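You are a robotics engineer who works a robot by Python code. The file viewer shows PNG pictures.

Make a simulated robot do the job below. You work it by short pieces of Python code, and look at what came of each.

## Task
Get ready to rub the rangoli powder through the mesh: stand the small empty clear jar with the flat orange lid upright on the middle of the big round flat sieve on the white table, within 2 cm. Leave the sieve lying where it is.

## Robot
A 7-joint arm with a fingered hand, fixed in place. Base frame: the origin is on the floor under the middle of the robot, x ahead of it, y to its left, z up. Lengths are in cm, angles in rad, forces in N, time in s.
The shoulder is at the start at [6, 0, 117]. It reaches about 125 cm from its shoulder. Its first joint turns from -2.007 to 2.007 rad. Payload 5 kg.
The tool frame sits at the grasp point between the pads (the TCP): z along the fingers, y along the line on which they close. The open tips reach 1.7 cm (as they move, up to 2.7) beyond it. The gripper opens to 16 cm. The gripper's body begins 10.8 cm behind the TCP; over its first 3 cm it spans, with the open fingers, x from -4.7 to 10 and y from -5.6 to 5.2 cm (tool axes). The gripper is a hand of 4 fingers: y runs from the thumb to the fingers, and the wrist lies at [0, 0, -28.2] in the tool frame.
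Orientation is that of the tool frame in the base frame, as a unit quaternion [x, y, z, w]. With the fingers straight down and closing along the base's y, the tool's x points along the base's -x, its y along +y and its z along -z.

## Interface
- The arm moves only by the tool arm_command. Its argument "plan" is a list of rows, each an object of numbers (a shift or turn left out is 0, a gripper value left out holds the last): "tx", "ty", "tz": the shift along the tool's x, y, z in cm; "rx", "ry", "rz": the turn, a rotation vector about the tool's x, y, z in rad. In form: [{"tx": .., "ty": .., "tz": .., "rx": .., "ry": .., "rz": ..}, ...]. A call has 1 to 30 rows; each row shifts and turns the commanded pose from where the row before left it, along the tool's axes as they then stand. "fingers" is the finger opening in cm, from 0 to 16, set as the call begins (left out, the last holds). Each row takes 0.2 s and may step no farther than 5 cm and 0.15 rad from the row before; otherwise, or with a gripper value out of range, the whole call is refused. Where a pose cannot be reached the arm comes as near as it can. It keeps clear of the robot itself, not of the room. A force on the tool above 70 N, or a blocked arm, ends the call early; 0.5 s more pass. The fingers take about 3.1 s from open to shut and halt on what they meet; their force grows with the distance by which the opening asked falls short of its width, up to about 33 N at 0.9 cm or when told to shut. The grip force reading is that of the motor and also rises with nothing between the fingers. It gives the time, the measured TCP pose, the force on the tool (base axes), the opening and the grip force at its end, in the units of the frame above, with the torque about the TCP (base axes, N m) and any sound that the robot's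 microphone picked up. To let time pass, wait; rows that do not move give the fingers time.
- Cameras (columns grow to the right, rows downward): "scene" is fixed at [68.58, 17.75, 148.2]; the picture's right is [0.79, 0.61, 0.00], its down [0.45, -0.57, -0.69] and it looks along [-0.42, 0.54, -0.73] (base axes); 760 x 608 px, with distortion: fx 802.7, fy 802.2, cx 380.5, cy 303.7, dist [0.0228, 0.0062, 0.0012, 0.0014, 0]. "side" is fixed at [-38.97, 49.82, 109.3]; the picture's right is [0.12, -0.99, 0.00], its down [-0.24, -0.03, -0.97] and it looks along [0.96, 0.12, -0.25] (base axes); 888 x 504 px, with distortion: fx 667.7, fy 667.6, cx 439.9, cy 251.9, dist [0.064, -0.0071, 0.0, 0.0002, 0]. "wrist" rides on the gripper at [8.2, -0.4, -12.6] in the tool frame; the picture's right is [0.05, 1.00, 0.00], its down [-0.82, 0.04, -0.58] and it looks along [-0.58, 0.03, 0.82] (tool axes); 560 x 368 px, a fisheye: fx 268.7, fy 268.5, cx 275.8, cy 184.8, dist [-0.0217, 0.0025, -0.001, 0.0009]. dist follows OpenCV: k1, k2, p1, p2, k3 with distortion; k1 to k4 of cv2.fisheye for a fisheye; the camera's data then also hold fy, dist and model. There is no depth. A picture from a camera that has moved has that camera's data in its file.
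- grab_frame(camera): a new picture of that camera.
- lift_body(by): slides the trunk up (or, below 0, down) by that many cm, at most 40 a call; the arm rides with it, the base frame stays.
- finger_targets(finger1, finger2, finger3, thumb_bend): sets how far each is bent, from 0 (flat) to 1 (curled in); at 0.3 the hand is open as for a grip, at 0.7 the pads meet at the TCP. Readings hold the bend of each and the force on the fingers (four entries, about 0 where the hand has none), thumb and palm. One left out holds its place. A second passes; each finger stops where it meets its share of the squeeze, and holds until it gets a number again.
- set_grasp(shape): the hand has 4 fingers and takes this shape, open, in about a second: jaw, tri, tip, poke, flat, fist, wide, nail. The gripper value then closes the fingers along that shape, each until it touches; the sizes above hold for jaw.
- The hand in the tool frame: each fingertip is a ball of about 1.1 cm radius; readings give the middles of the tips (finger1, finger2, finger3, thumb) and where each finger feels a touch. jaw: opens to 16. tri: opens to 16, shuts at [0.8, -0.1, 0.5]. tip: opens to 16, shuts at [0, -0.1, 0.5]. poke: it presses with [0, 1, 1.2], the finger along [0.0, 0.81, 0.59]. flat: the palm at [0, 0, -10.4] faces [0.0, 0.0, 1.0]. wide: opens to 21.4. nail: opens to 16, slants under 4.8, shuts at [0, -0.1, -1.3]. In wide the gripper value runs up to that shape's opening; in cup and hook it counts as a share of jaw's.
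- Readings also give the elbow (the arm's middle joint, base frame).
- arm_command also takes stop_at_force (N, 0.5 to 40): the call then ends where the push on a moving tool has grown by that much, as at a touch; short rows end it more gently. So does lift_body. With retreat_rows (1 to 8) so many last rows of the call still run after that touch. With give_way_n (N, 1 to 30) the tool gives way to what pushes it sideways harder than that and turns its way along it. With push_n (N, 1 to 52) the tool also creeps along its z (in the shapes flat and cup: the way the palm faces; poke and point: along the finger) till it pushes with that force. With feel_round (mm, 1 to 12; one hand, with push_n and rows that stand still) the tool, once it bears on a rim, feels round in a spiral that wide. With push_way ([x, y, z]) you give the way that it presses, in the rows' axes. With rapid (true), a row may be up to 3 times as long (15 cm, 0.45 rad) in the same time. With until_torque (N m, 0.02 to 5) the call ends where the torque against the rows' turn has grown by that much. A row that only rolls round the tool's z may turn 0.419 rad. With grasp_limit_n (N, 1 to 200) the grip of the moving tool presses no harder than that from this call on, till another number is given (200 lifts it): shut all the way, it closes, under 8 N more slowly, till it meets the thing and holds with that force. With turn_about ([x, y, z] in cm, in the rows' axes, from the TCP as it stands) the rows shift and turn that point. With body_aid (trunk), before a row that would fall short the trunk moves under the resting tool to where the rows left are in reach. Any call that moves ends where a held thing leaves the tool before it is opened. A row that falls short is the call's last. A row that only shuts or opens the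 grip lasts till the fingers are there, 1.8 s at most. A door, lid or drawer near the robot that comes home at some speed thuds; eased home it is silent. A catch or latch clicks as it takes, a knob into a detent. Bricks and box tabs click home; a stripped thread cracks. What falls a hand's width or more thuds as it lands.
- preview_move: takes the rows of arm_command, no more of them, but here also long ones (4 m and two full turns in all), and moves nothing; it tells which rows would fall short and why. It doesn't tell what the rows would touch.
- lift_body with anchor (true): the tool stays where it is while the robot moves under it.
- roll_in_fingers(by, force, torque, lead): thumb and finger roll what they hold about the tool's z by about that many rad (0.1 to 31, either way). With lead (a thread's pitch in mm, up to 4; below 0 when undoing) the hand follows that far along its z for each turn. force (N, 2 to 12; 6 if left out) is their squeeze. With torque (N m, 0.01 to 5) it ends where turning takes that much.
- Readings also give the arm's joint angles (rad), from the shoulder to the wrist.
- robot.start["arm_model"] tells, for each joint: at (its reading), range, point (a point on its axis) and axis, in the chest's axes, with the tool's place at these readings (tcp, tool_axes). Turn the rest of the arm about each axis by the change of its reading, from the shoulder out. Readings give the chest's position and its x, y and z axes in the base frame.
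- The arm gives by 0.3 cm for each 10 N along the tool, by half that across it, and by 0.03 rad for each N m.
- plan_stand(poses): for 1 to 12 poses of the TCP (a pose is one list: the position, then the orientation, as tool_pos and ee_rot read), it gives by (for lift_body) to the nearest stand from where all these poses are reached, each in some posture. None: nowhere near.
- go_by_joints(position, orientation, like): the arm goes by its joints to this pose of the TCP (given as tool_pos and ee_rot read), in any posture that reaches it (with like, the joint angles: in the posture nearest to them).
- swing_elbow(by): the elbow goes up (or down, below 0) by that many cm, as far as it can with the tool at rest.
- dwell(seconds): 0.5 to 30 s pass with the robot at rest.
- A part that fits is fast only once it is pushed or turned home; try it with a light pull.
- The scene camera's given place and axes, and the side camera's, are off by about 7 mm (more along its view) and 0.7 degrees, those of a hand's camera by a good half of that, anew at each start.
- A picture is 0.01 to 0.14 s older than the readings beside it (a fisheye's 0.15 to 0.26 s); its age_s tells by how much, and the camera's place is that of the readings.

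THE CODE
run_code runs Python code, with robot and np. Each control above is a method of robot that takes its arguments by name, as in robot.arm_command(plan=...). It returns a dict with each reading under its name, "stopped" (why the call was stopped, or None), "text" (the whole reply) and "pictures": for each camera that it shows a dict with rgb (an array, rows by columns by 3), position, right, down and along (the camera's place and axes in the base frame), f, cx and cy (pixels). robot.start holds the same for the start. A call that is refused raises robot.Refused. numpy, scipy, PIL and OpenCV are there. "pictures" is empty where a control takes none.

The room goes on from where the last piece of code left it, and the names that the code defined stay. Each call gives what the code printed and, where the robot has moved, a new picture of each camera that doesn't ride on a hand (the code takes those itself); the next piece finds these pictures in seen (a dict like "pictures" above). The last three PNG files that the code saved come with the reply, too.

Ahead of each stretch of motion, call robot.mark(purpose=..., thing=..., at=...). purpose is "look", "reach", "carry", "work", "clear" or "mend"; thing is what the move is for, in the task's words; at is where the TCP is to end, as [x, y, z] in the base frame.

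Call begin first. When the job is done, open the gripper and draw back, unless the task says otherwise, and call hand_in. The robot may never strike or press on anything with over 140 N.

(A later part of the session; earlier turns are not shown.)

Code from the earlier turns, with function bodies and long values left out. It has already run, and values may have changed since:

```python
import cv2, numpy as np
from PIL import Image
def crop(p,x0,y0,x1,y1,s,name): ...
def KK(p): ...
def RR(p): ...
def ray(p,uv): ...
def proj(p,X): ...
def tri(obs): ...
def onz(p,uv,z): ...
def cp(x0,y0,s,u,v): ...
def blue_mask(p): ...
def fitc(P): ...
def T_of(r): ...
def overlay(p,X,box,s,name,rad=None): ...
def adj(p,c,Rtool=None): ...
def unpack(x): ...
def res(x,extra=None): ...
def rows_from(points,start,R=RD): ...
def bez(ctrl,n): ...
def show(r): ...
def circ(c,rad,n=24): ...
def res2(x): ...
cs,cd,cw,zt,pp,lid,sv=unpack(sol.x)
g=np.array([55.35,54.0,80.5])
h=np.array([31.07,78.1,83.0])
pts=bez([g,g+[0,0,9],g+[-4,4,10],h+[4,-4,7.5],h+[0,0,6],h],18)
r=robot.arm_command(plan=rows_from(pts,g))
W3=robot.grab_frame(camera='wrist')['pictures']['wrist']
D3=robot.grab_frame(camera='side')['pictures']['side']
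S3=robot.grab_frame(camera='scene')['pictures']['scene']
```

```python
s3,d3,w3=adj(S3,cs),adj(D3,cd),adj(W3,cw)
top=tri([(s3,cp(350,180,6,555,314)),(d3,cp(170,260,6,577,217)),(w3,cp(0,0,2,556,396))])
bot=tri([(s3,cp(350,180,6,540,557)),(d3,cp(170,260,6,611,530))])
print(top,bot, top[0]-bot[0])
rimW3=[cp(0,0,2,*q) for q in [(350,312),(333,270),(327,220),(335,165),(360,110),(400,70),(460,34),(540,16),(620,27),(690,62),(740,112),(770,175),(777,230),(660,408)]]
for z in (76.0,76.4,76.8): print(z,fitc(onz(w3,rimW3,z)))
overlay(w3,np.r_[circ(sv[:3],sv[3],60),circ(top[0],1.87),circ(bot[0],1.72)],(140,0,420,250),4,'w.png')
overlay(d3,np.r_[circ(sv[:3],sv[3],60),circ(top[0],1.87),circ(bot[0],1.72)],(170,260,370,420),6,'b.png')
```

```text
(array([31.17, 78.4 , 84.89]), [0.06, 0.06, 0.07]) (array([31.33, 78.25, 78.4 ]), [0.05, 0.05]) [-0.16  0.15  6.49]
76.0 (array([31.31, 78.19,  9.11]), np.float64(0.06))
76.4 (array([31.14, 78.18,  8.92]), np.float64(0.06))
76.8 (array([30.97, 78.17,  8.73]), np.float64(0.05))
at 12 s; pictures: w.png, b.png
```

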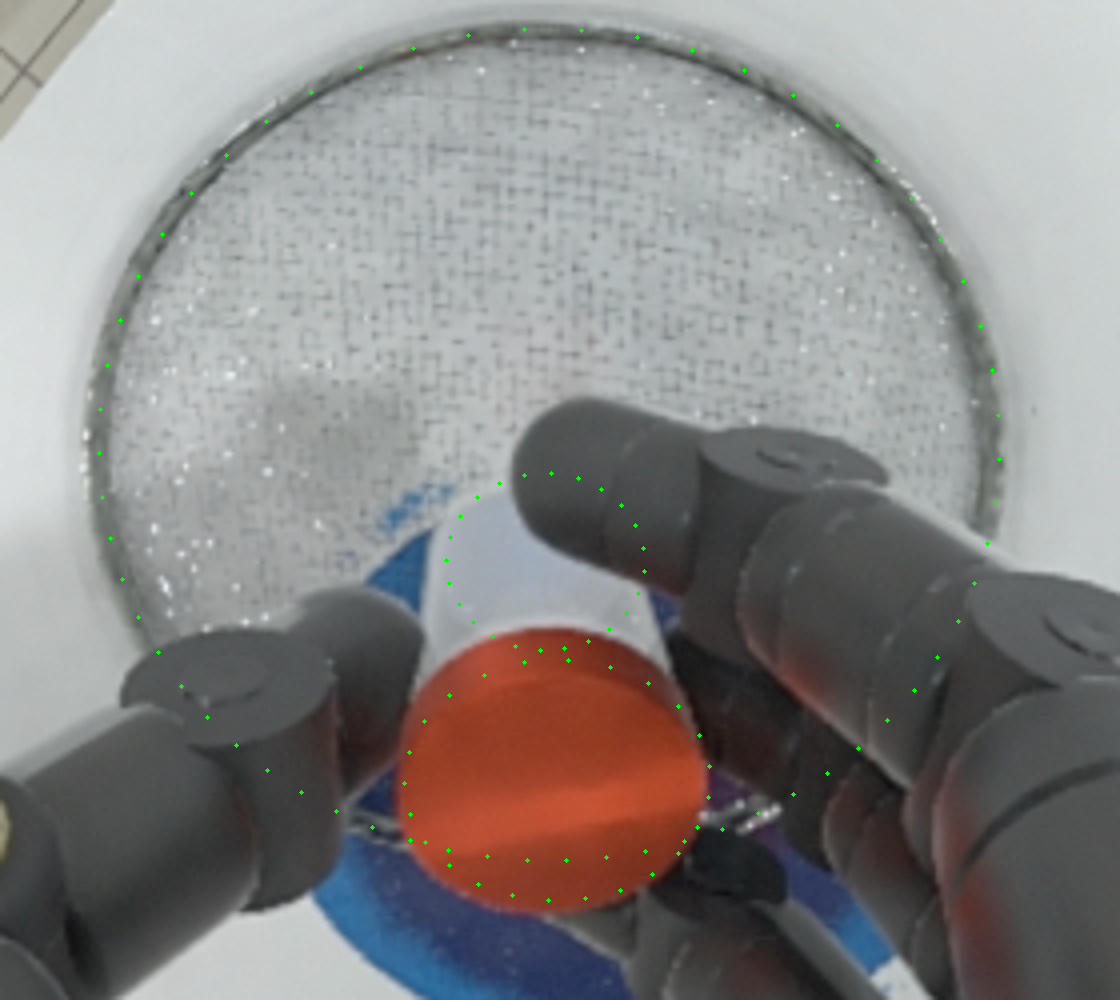

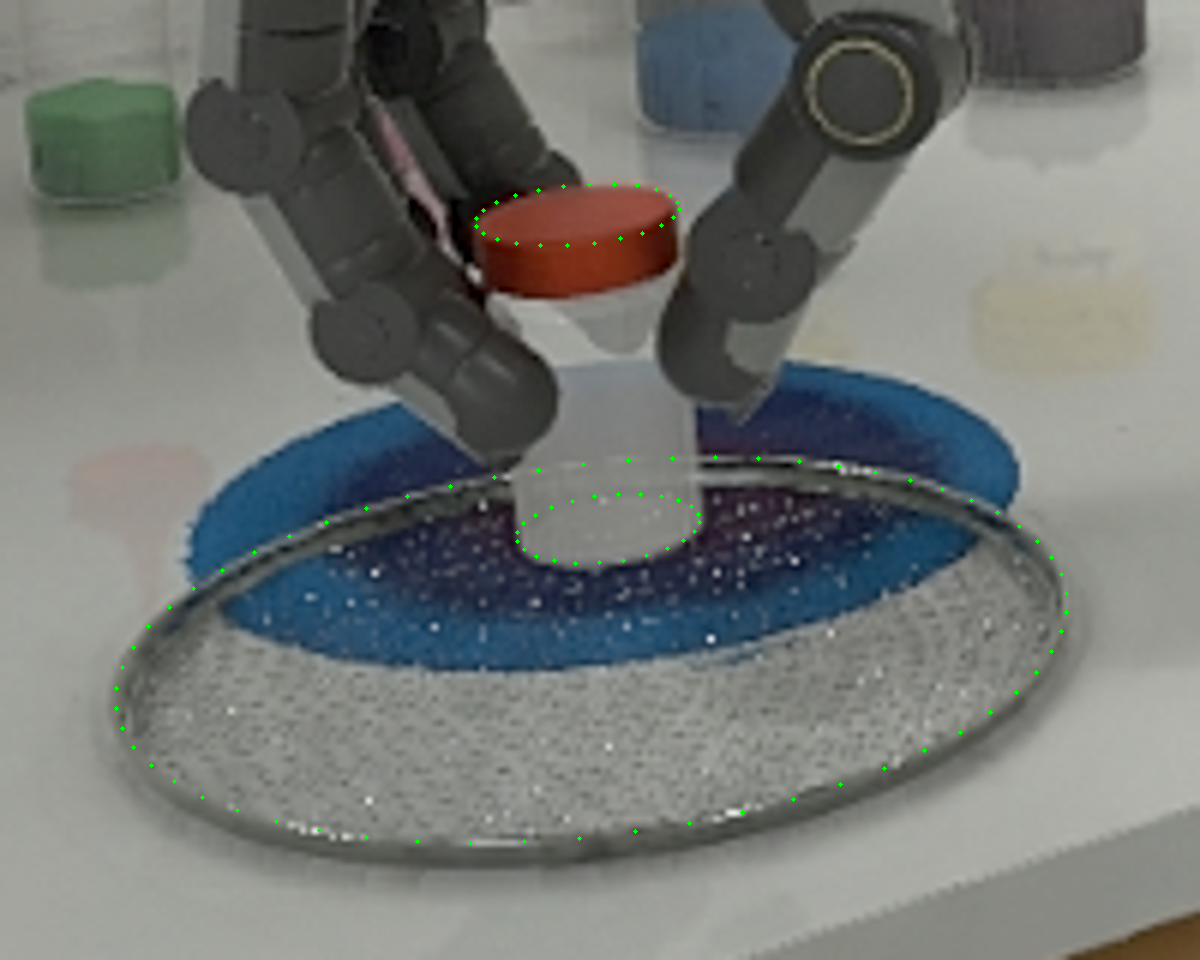

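```python
robot.mark(purpose='carry',thing='small clear jar with the orange lid',at=[31.0,78.25,80.7])
plan=[dict(tx=.08,tz=.5),dict(tx=.07,tz=.5),dict(tz=.45),dict(tz=.3)]+[dict(tz=.15)]*9
r=robot.arm_command(plan=plan,stop_at_force=2.5);show(r);r4=r
W4=robot.grab_frame(camera='wrist')['pictures']['wrist']
D4=robot.grab_frame(camera='side')['pictures']['side'];S4=robot.grab_frame(camera='scene')['pictures']['scene']
crop(D4,170,260,370,420,6,'b.png');crop(S4,350,180,530,350,6,'a.png');crop(W4,140,0,420,250,4,'w.png')
```

```text
{'stopped': "stopped in row 11: the force on the tool changed by as much as was asked; the commanded pose now lies on the row's line, as far along as the tool got", 'time': 14.7, 'tool_pos': [30.84, 78.12, 80.56], 'ee_rot': [-0.001, 1.0, 0.0, -0.001], 'contact_force': [-0.3, 0.0, 0.7], 'torque': [0.01, -0.01, -0.03], 'finger_gap': 1.79, 'grip_force': 7.7, 'shape': 'jaw', 'bend': [0.72, 0.62, 0.72, 0.63], 'finger forces': [0.1, 5.8, 0.1, 0.0, 5.8, 0.0], 'fingertips': [[2.99, 0.56, 0.52], [0.02, 2.52, 0.66], [-3.01, 0.58, 0.55], [0.0, -2.56, 0.4]], 'touch': [None, [-0.03, 1.79, 0.64], None, [0.07, -1.36, 0.4]], 'joint angles': [-1.185, 1.066, 0.134, 1.272, -0.162, 0.813, -0.209], 'elbow': [22.83, 42.87, 137.66], "joints allow a turn about the tool's z of": [3.84, -3.316], 'stopped in row 11': "the force on the tool changed by as much as was asked; the commanded pose now lies on the row's line, as far along as the tool got"}
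at 15 s; pictures: scene, side, b.png, a.png, w.png
```

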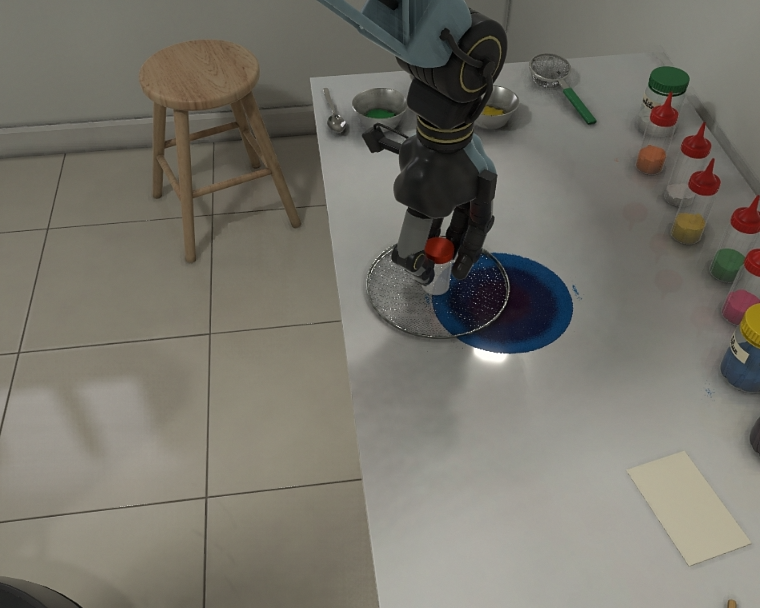

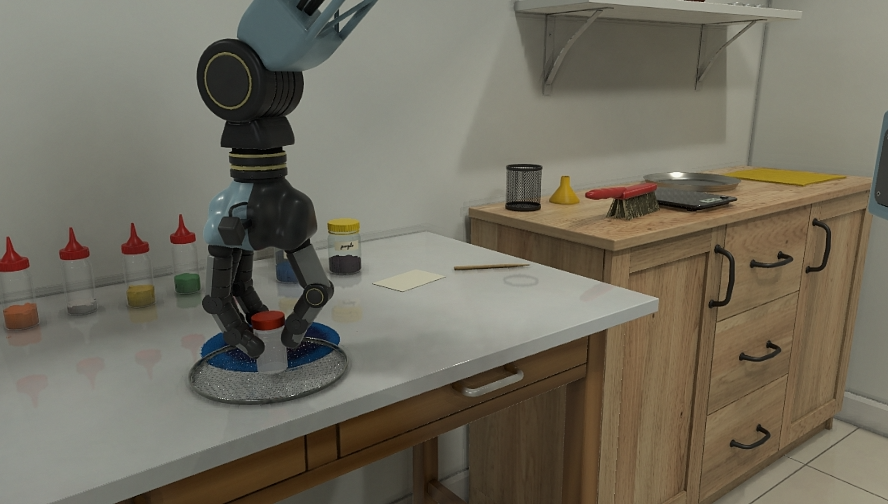

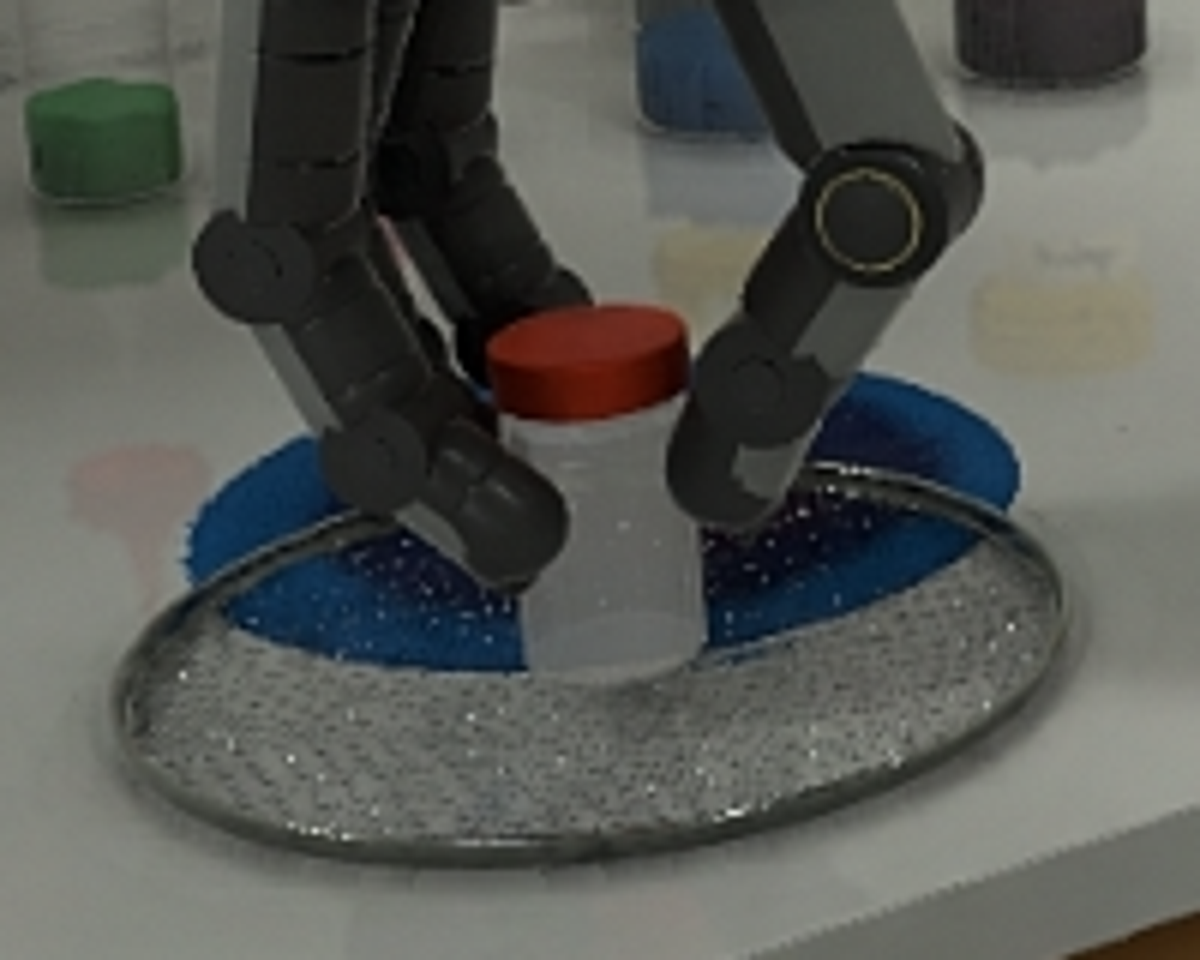

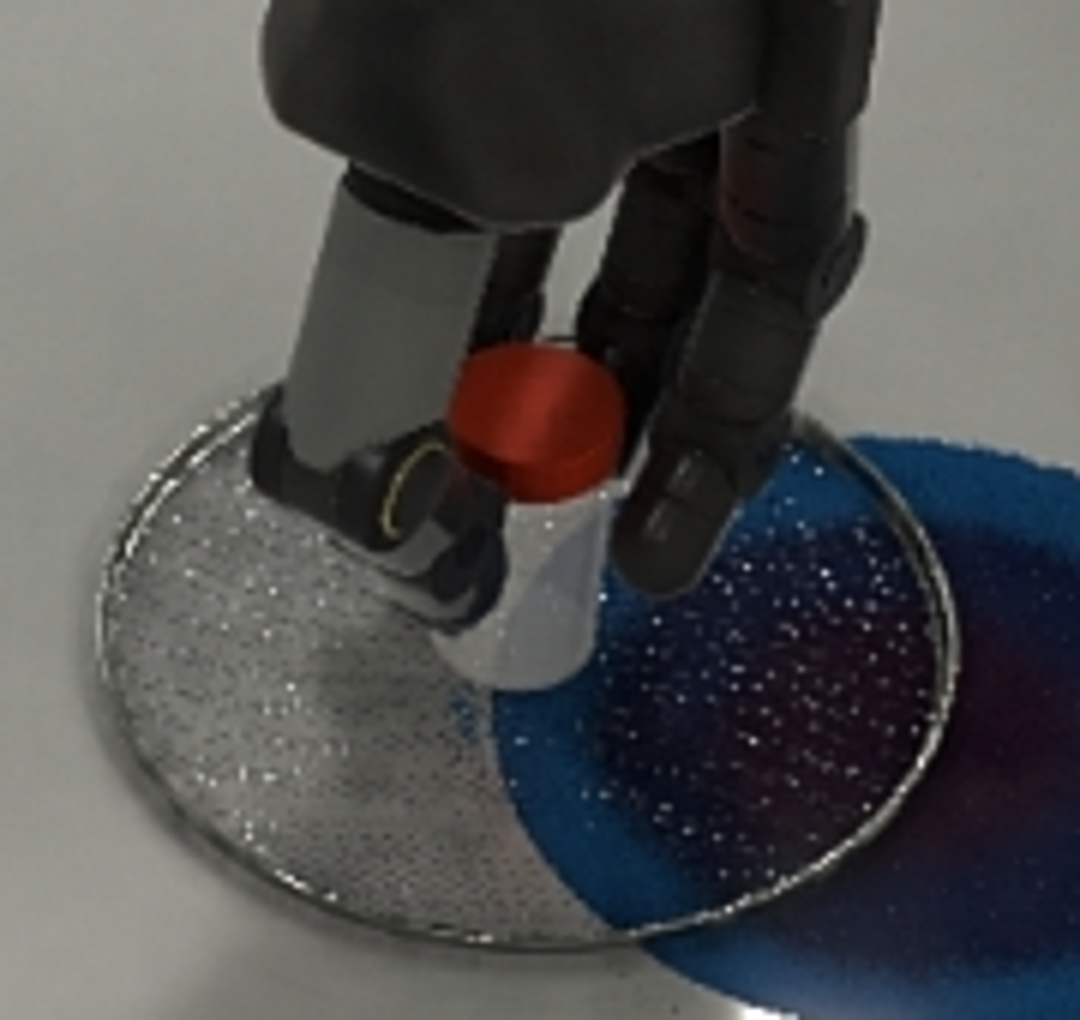

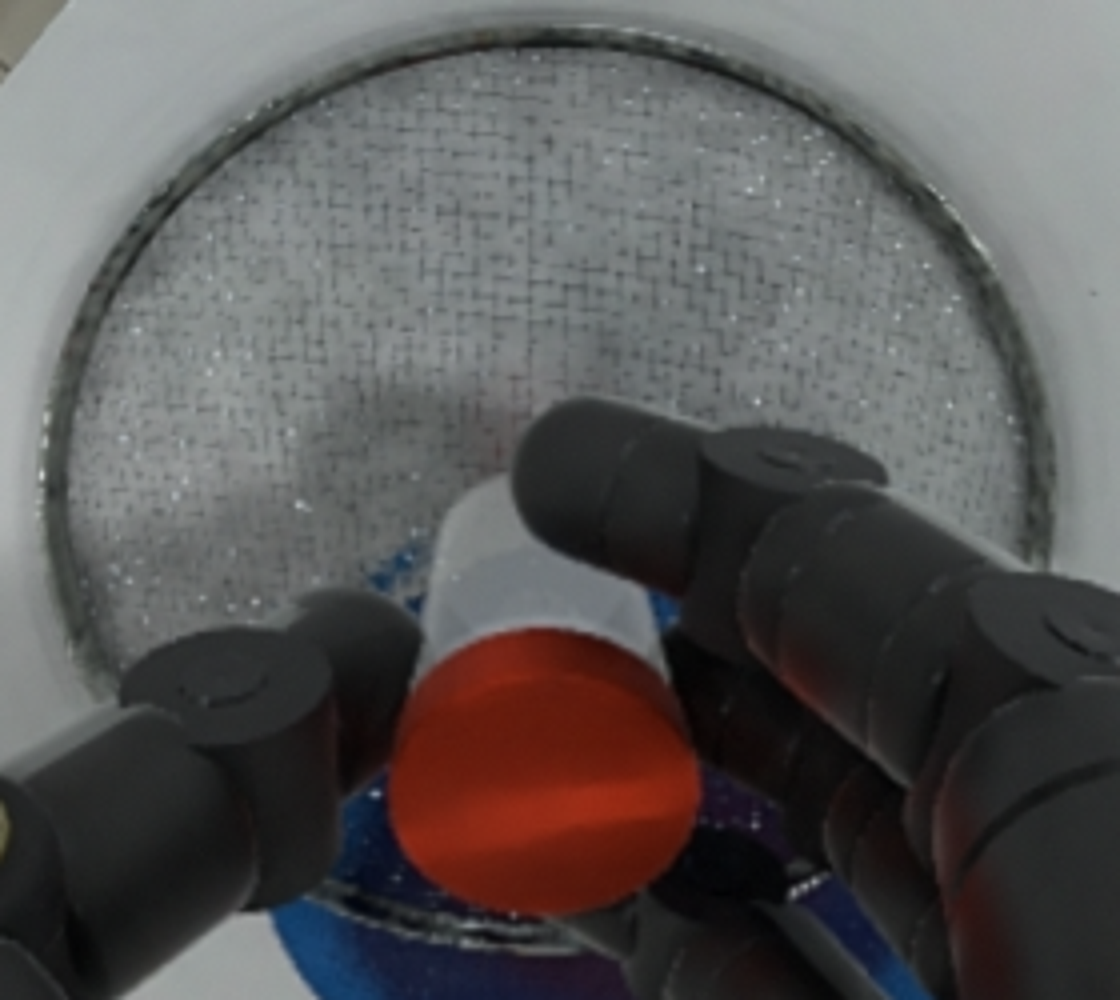

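```python
p4,_=T_of(r4)
e=np.array([27.0,70.0,100.0])
robot.mark(purpose='clear',thing='small clear jar with the orange lid',at=e.tolist())
r=robot.arm_command(plan=[{}],fingers=7.5);show(r)
ft=np.array(r['fingertips'])
if r['finger_gap']>6.3 and max(r['finger forces'])<0.5:
    pts=bez([p4,p4+[0,0,9],p4+[0,0,15],e],10)
    r=robot.arm_command(plan=rows_from(pts,p4));show(r)
W5=robot.grab_frame(camera='wrist')['pictures']['wrist']
D5=robot.grab_frame(camera='side')['pictures']['side'];S5=robot.grab_frame(camera='scene')['pictures']['scene']
crop(D5,170,260,370,420,6,'b.png');crop(S5,350,180,530,350,6,'a.png');Image.fromarray(W5['rgb']).resize((1120,736),Image.BICUBIC).save('w.png')
```

```text
{'stopped': None, 'time': 16.8, 'tool_pos': [30.98, 78.01, 80.58], 'ee_rot': [0.0, 1.0, 0.0, -0.001], 'contact_force': [0.1, 0.3, 0.5], 'mean force': [0.07, 0.06, 0.11], 'torque': [0.0, 0.0, -0.02], 'finger_gap': 7.73, 'grip_force': 0.0, 'shape': 'jaw', 'bend': [0.51, 0.5, 0.51, 0.51], 'finger forces': [0.1, 0.0, 0.0, 0.1, 0.0, 0.1], 'fingertips': [[2.96, 4.82, 0.63], [-0.03, 5.09, 0.67], [-3.03, 4.79, 0.69], [0.03, -5.13, 0.36]], 'joint angles': [-1.183, 1.068, 0.134, 1.272, -0.164, 0.813, -0.209], 'elbow': [22.61, 42.89, 137.54], "joints allow a turn about the tool's z of": [3.84, -3.316]}
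{'stopped': None, 'time': 19.2, 'tool_pos': [27.26, 70.08, 100.02], 'ee_rot': [0.0, 1.0, 0.001, -0.001], 'contact_force': [0.2, 0.0, 0.8], 'torque': [0.0, 0.03, 0.0], 'finger_gap': 7.55, 'grip_force': 0.1, 'shape': 'jaw', 'bend': [0.51, 0.51, 0.51, 0.51], 'finger forces': [0.1, 0.0, 0.1, 0.1, 0.0, 0.1], 'fingertips': [[2.96, 4.82, 0.63], [0.02, 4.84, 0.72], [-3.03, 4.79, 0.69], [0.05, -5.14, 0.4]], 'joint angles': [-1.155, 0.674, 0.176, 1.576, -0.141, 0.902, -0.19], 'elbow': [19.28, 31.76, 153.38], "joints allow a turn about the tool's z of": [3.665, -3.491]}
at 19 s; pictures: scene, side, b.png, a.png, w.png
```

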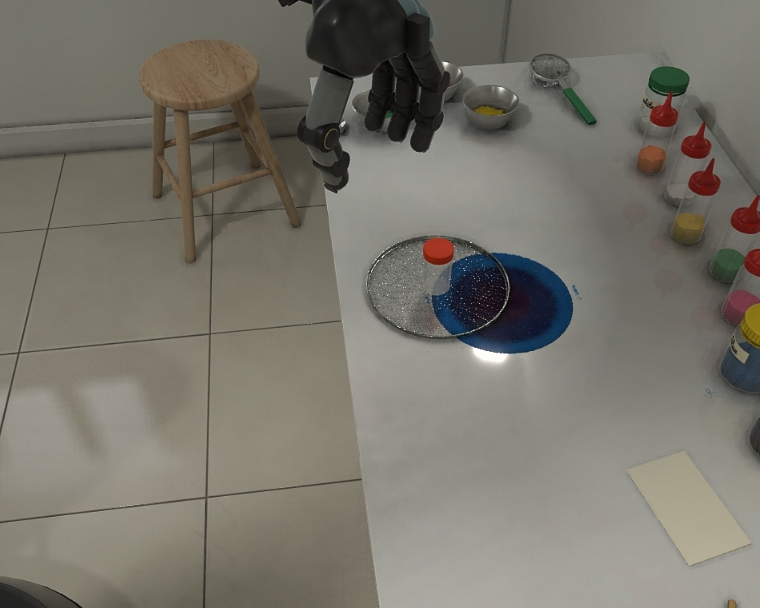

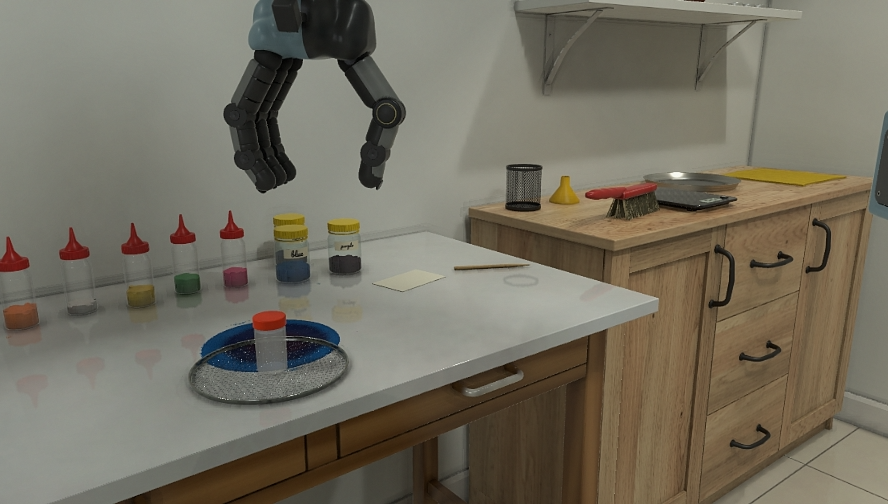

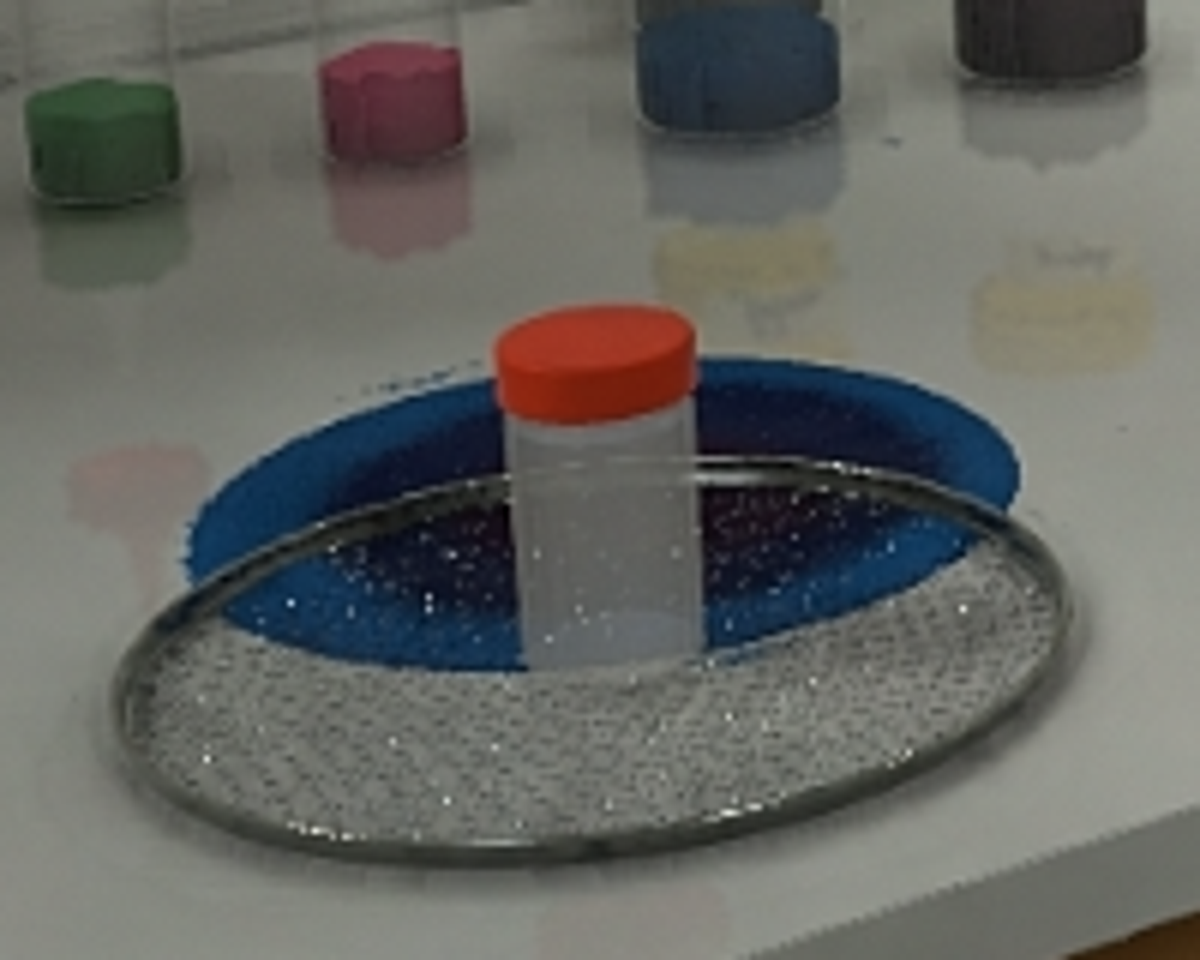

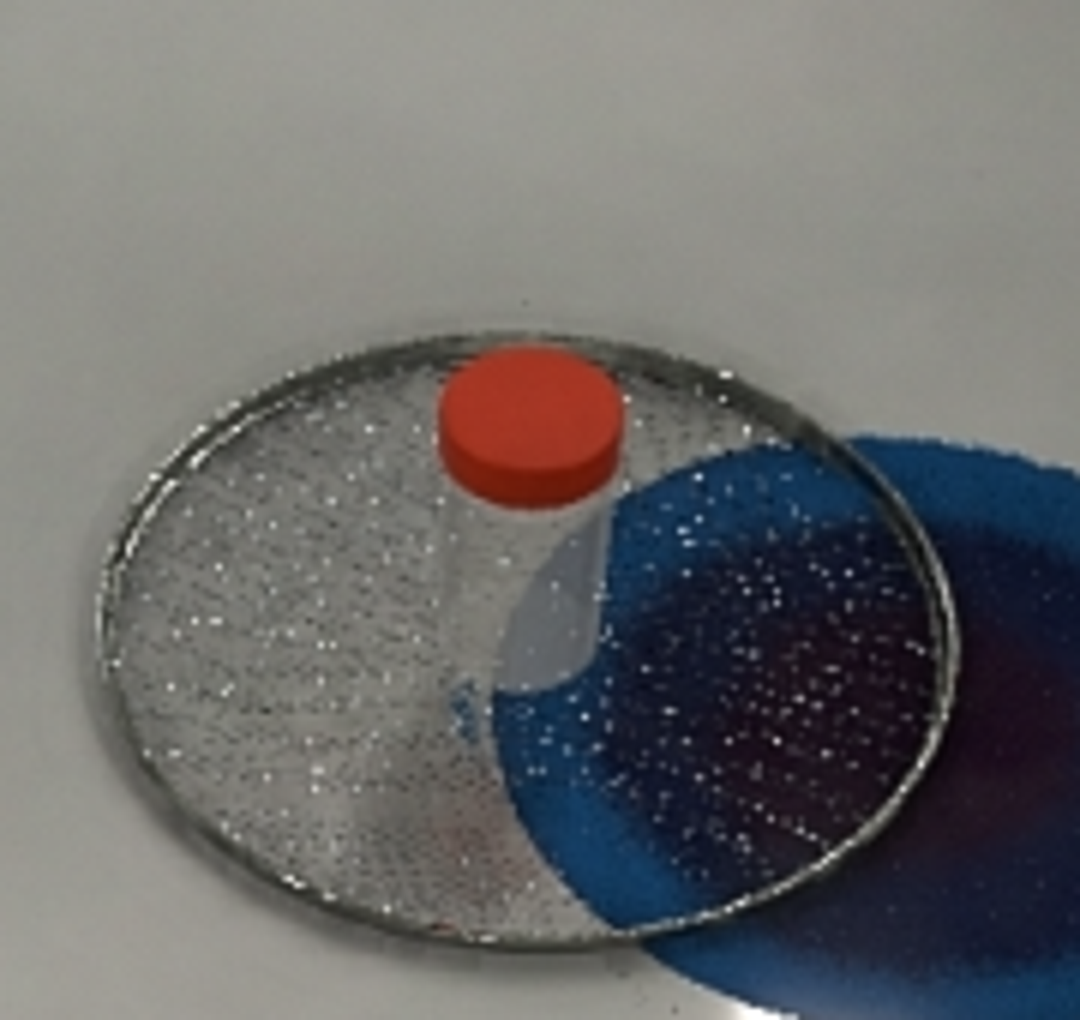

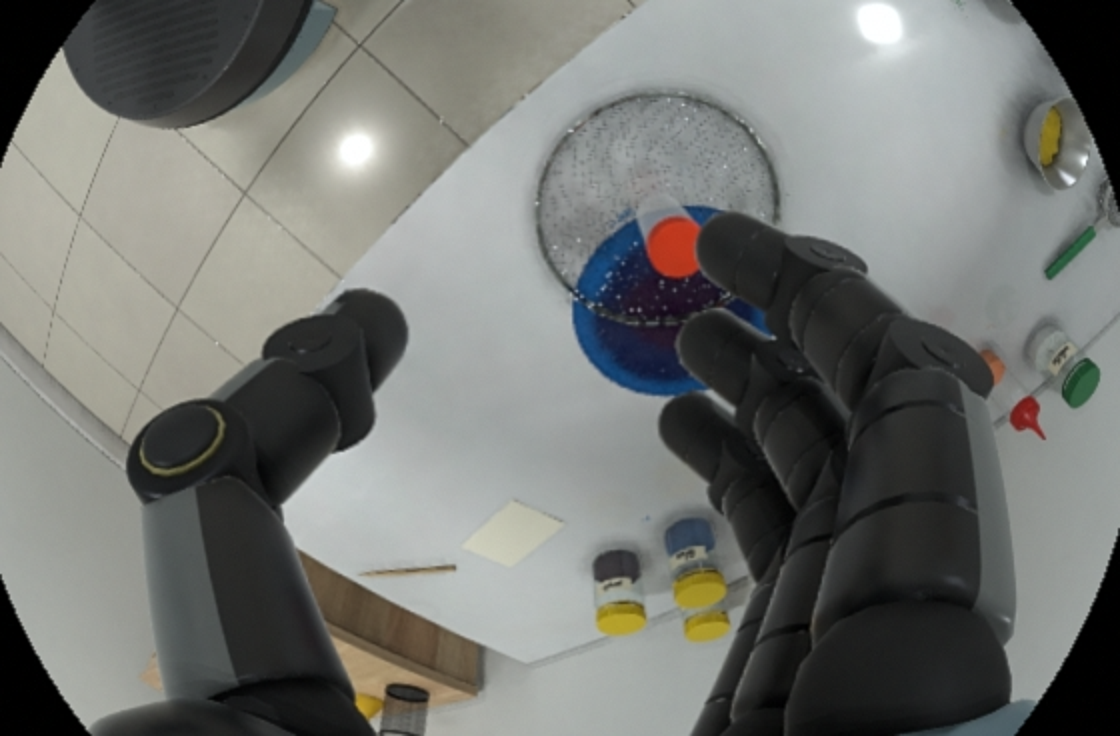

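```python
s5,d5=adj(S5,cs),adj(D5,cd)
top=tri([(s5,cp(350,180,6,532,407)),(d5,cp(170,260,6,596,338))])
print(top,'offset',np.hypot(*(top[0][:2]-sv[:2])))
overlay(s5,np.r_[circ(sv[:3],sv[3],60),[[sv[0],sv[1],zt+.1]]],(350,180,530,350),6,'a.png')
```

```text
(array([30.97, 78.15, 82.5 ]), [0.04, 0.04]) offset 0.18740743918064276
at 19 s; pictures: a.png
```

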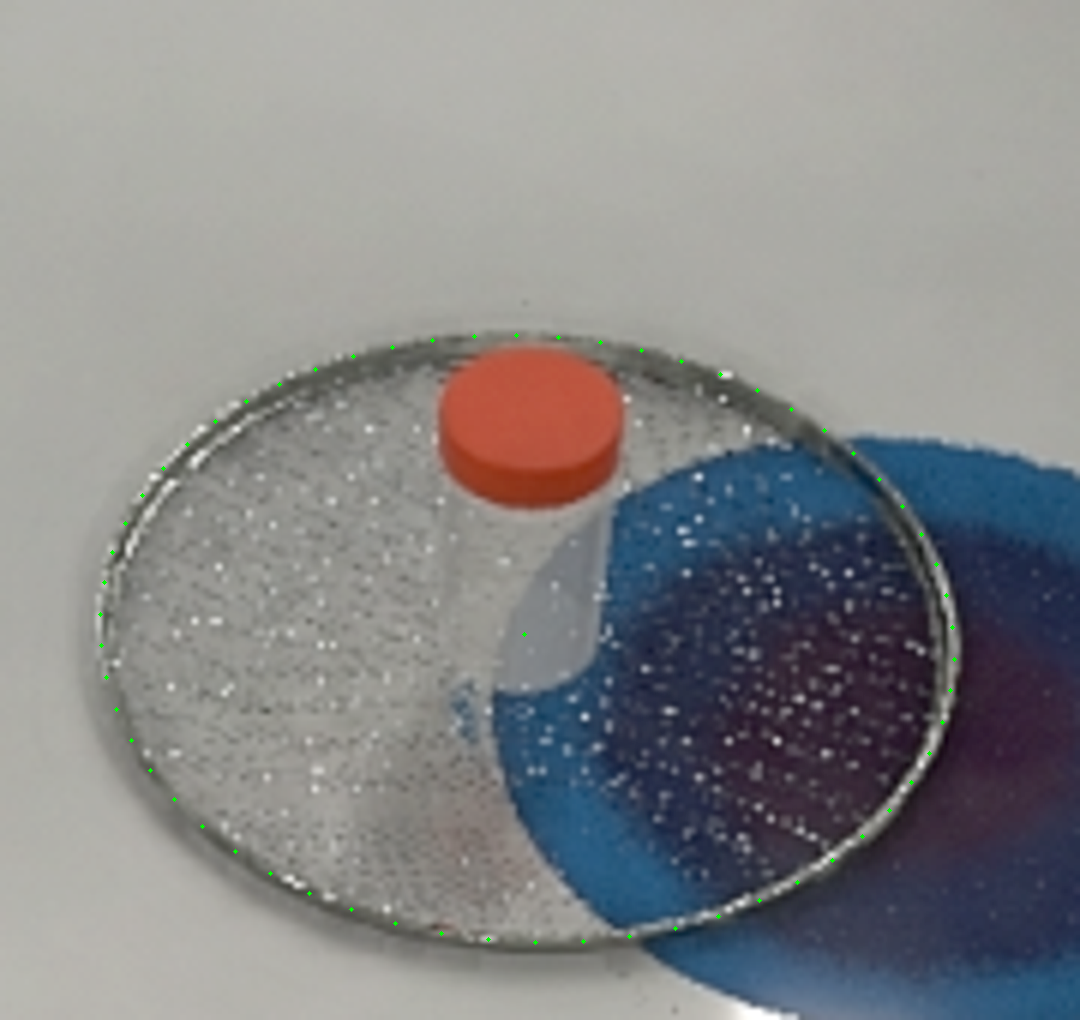

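Request:
hand_in()

```text
Handed in.
```

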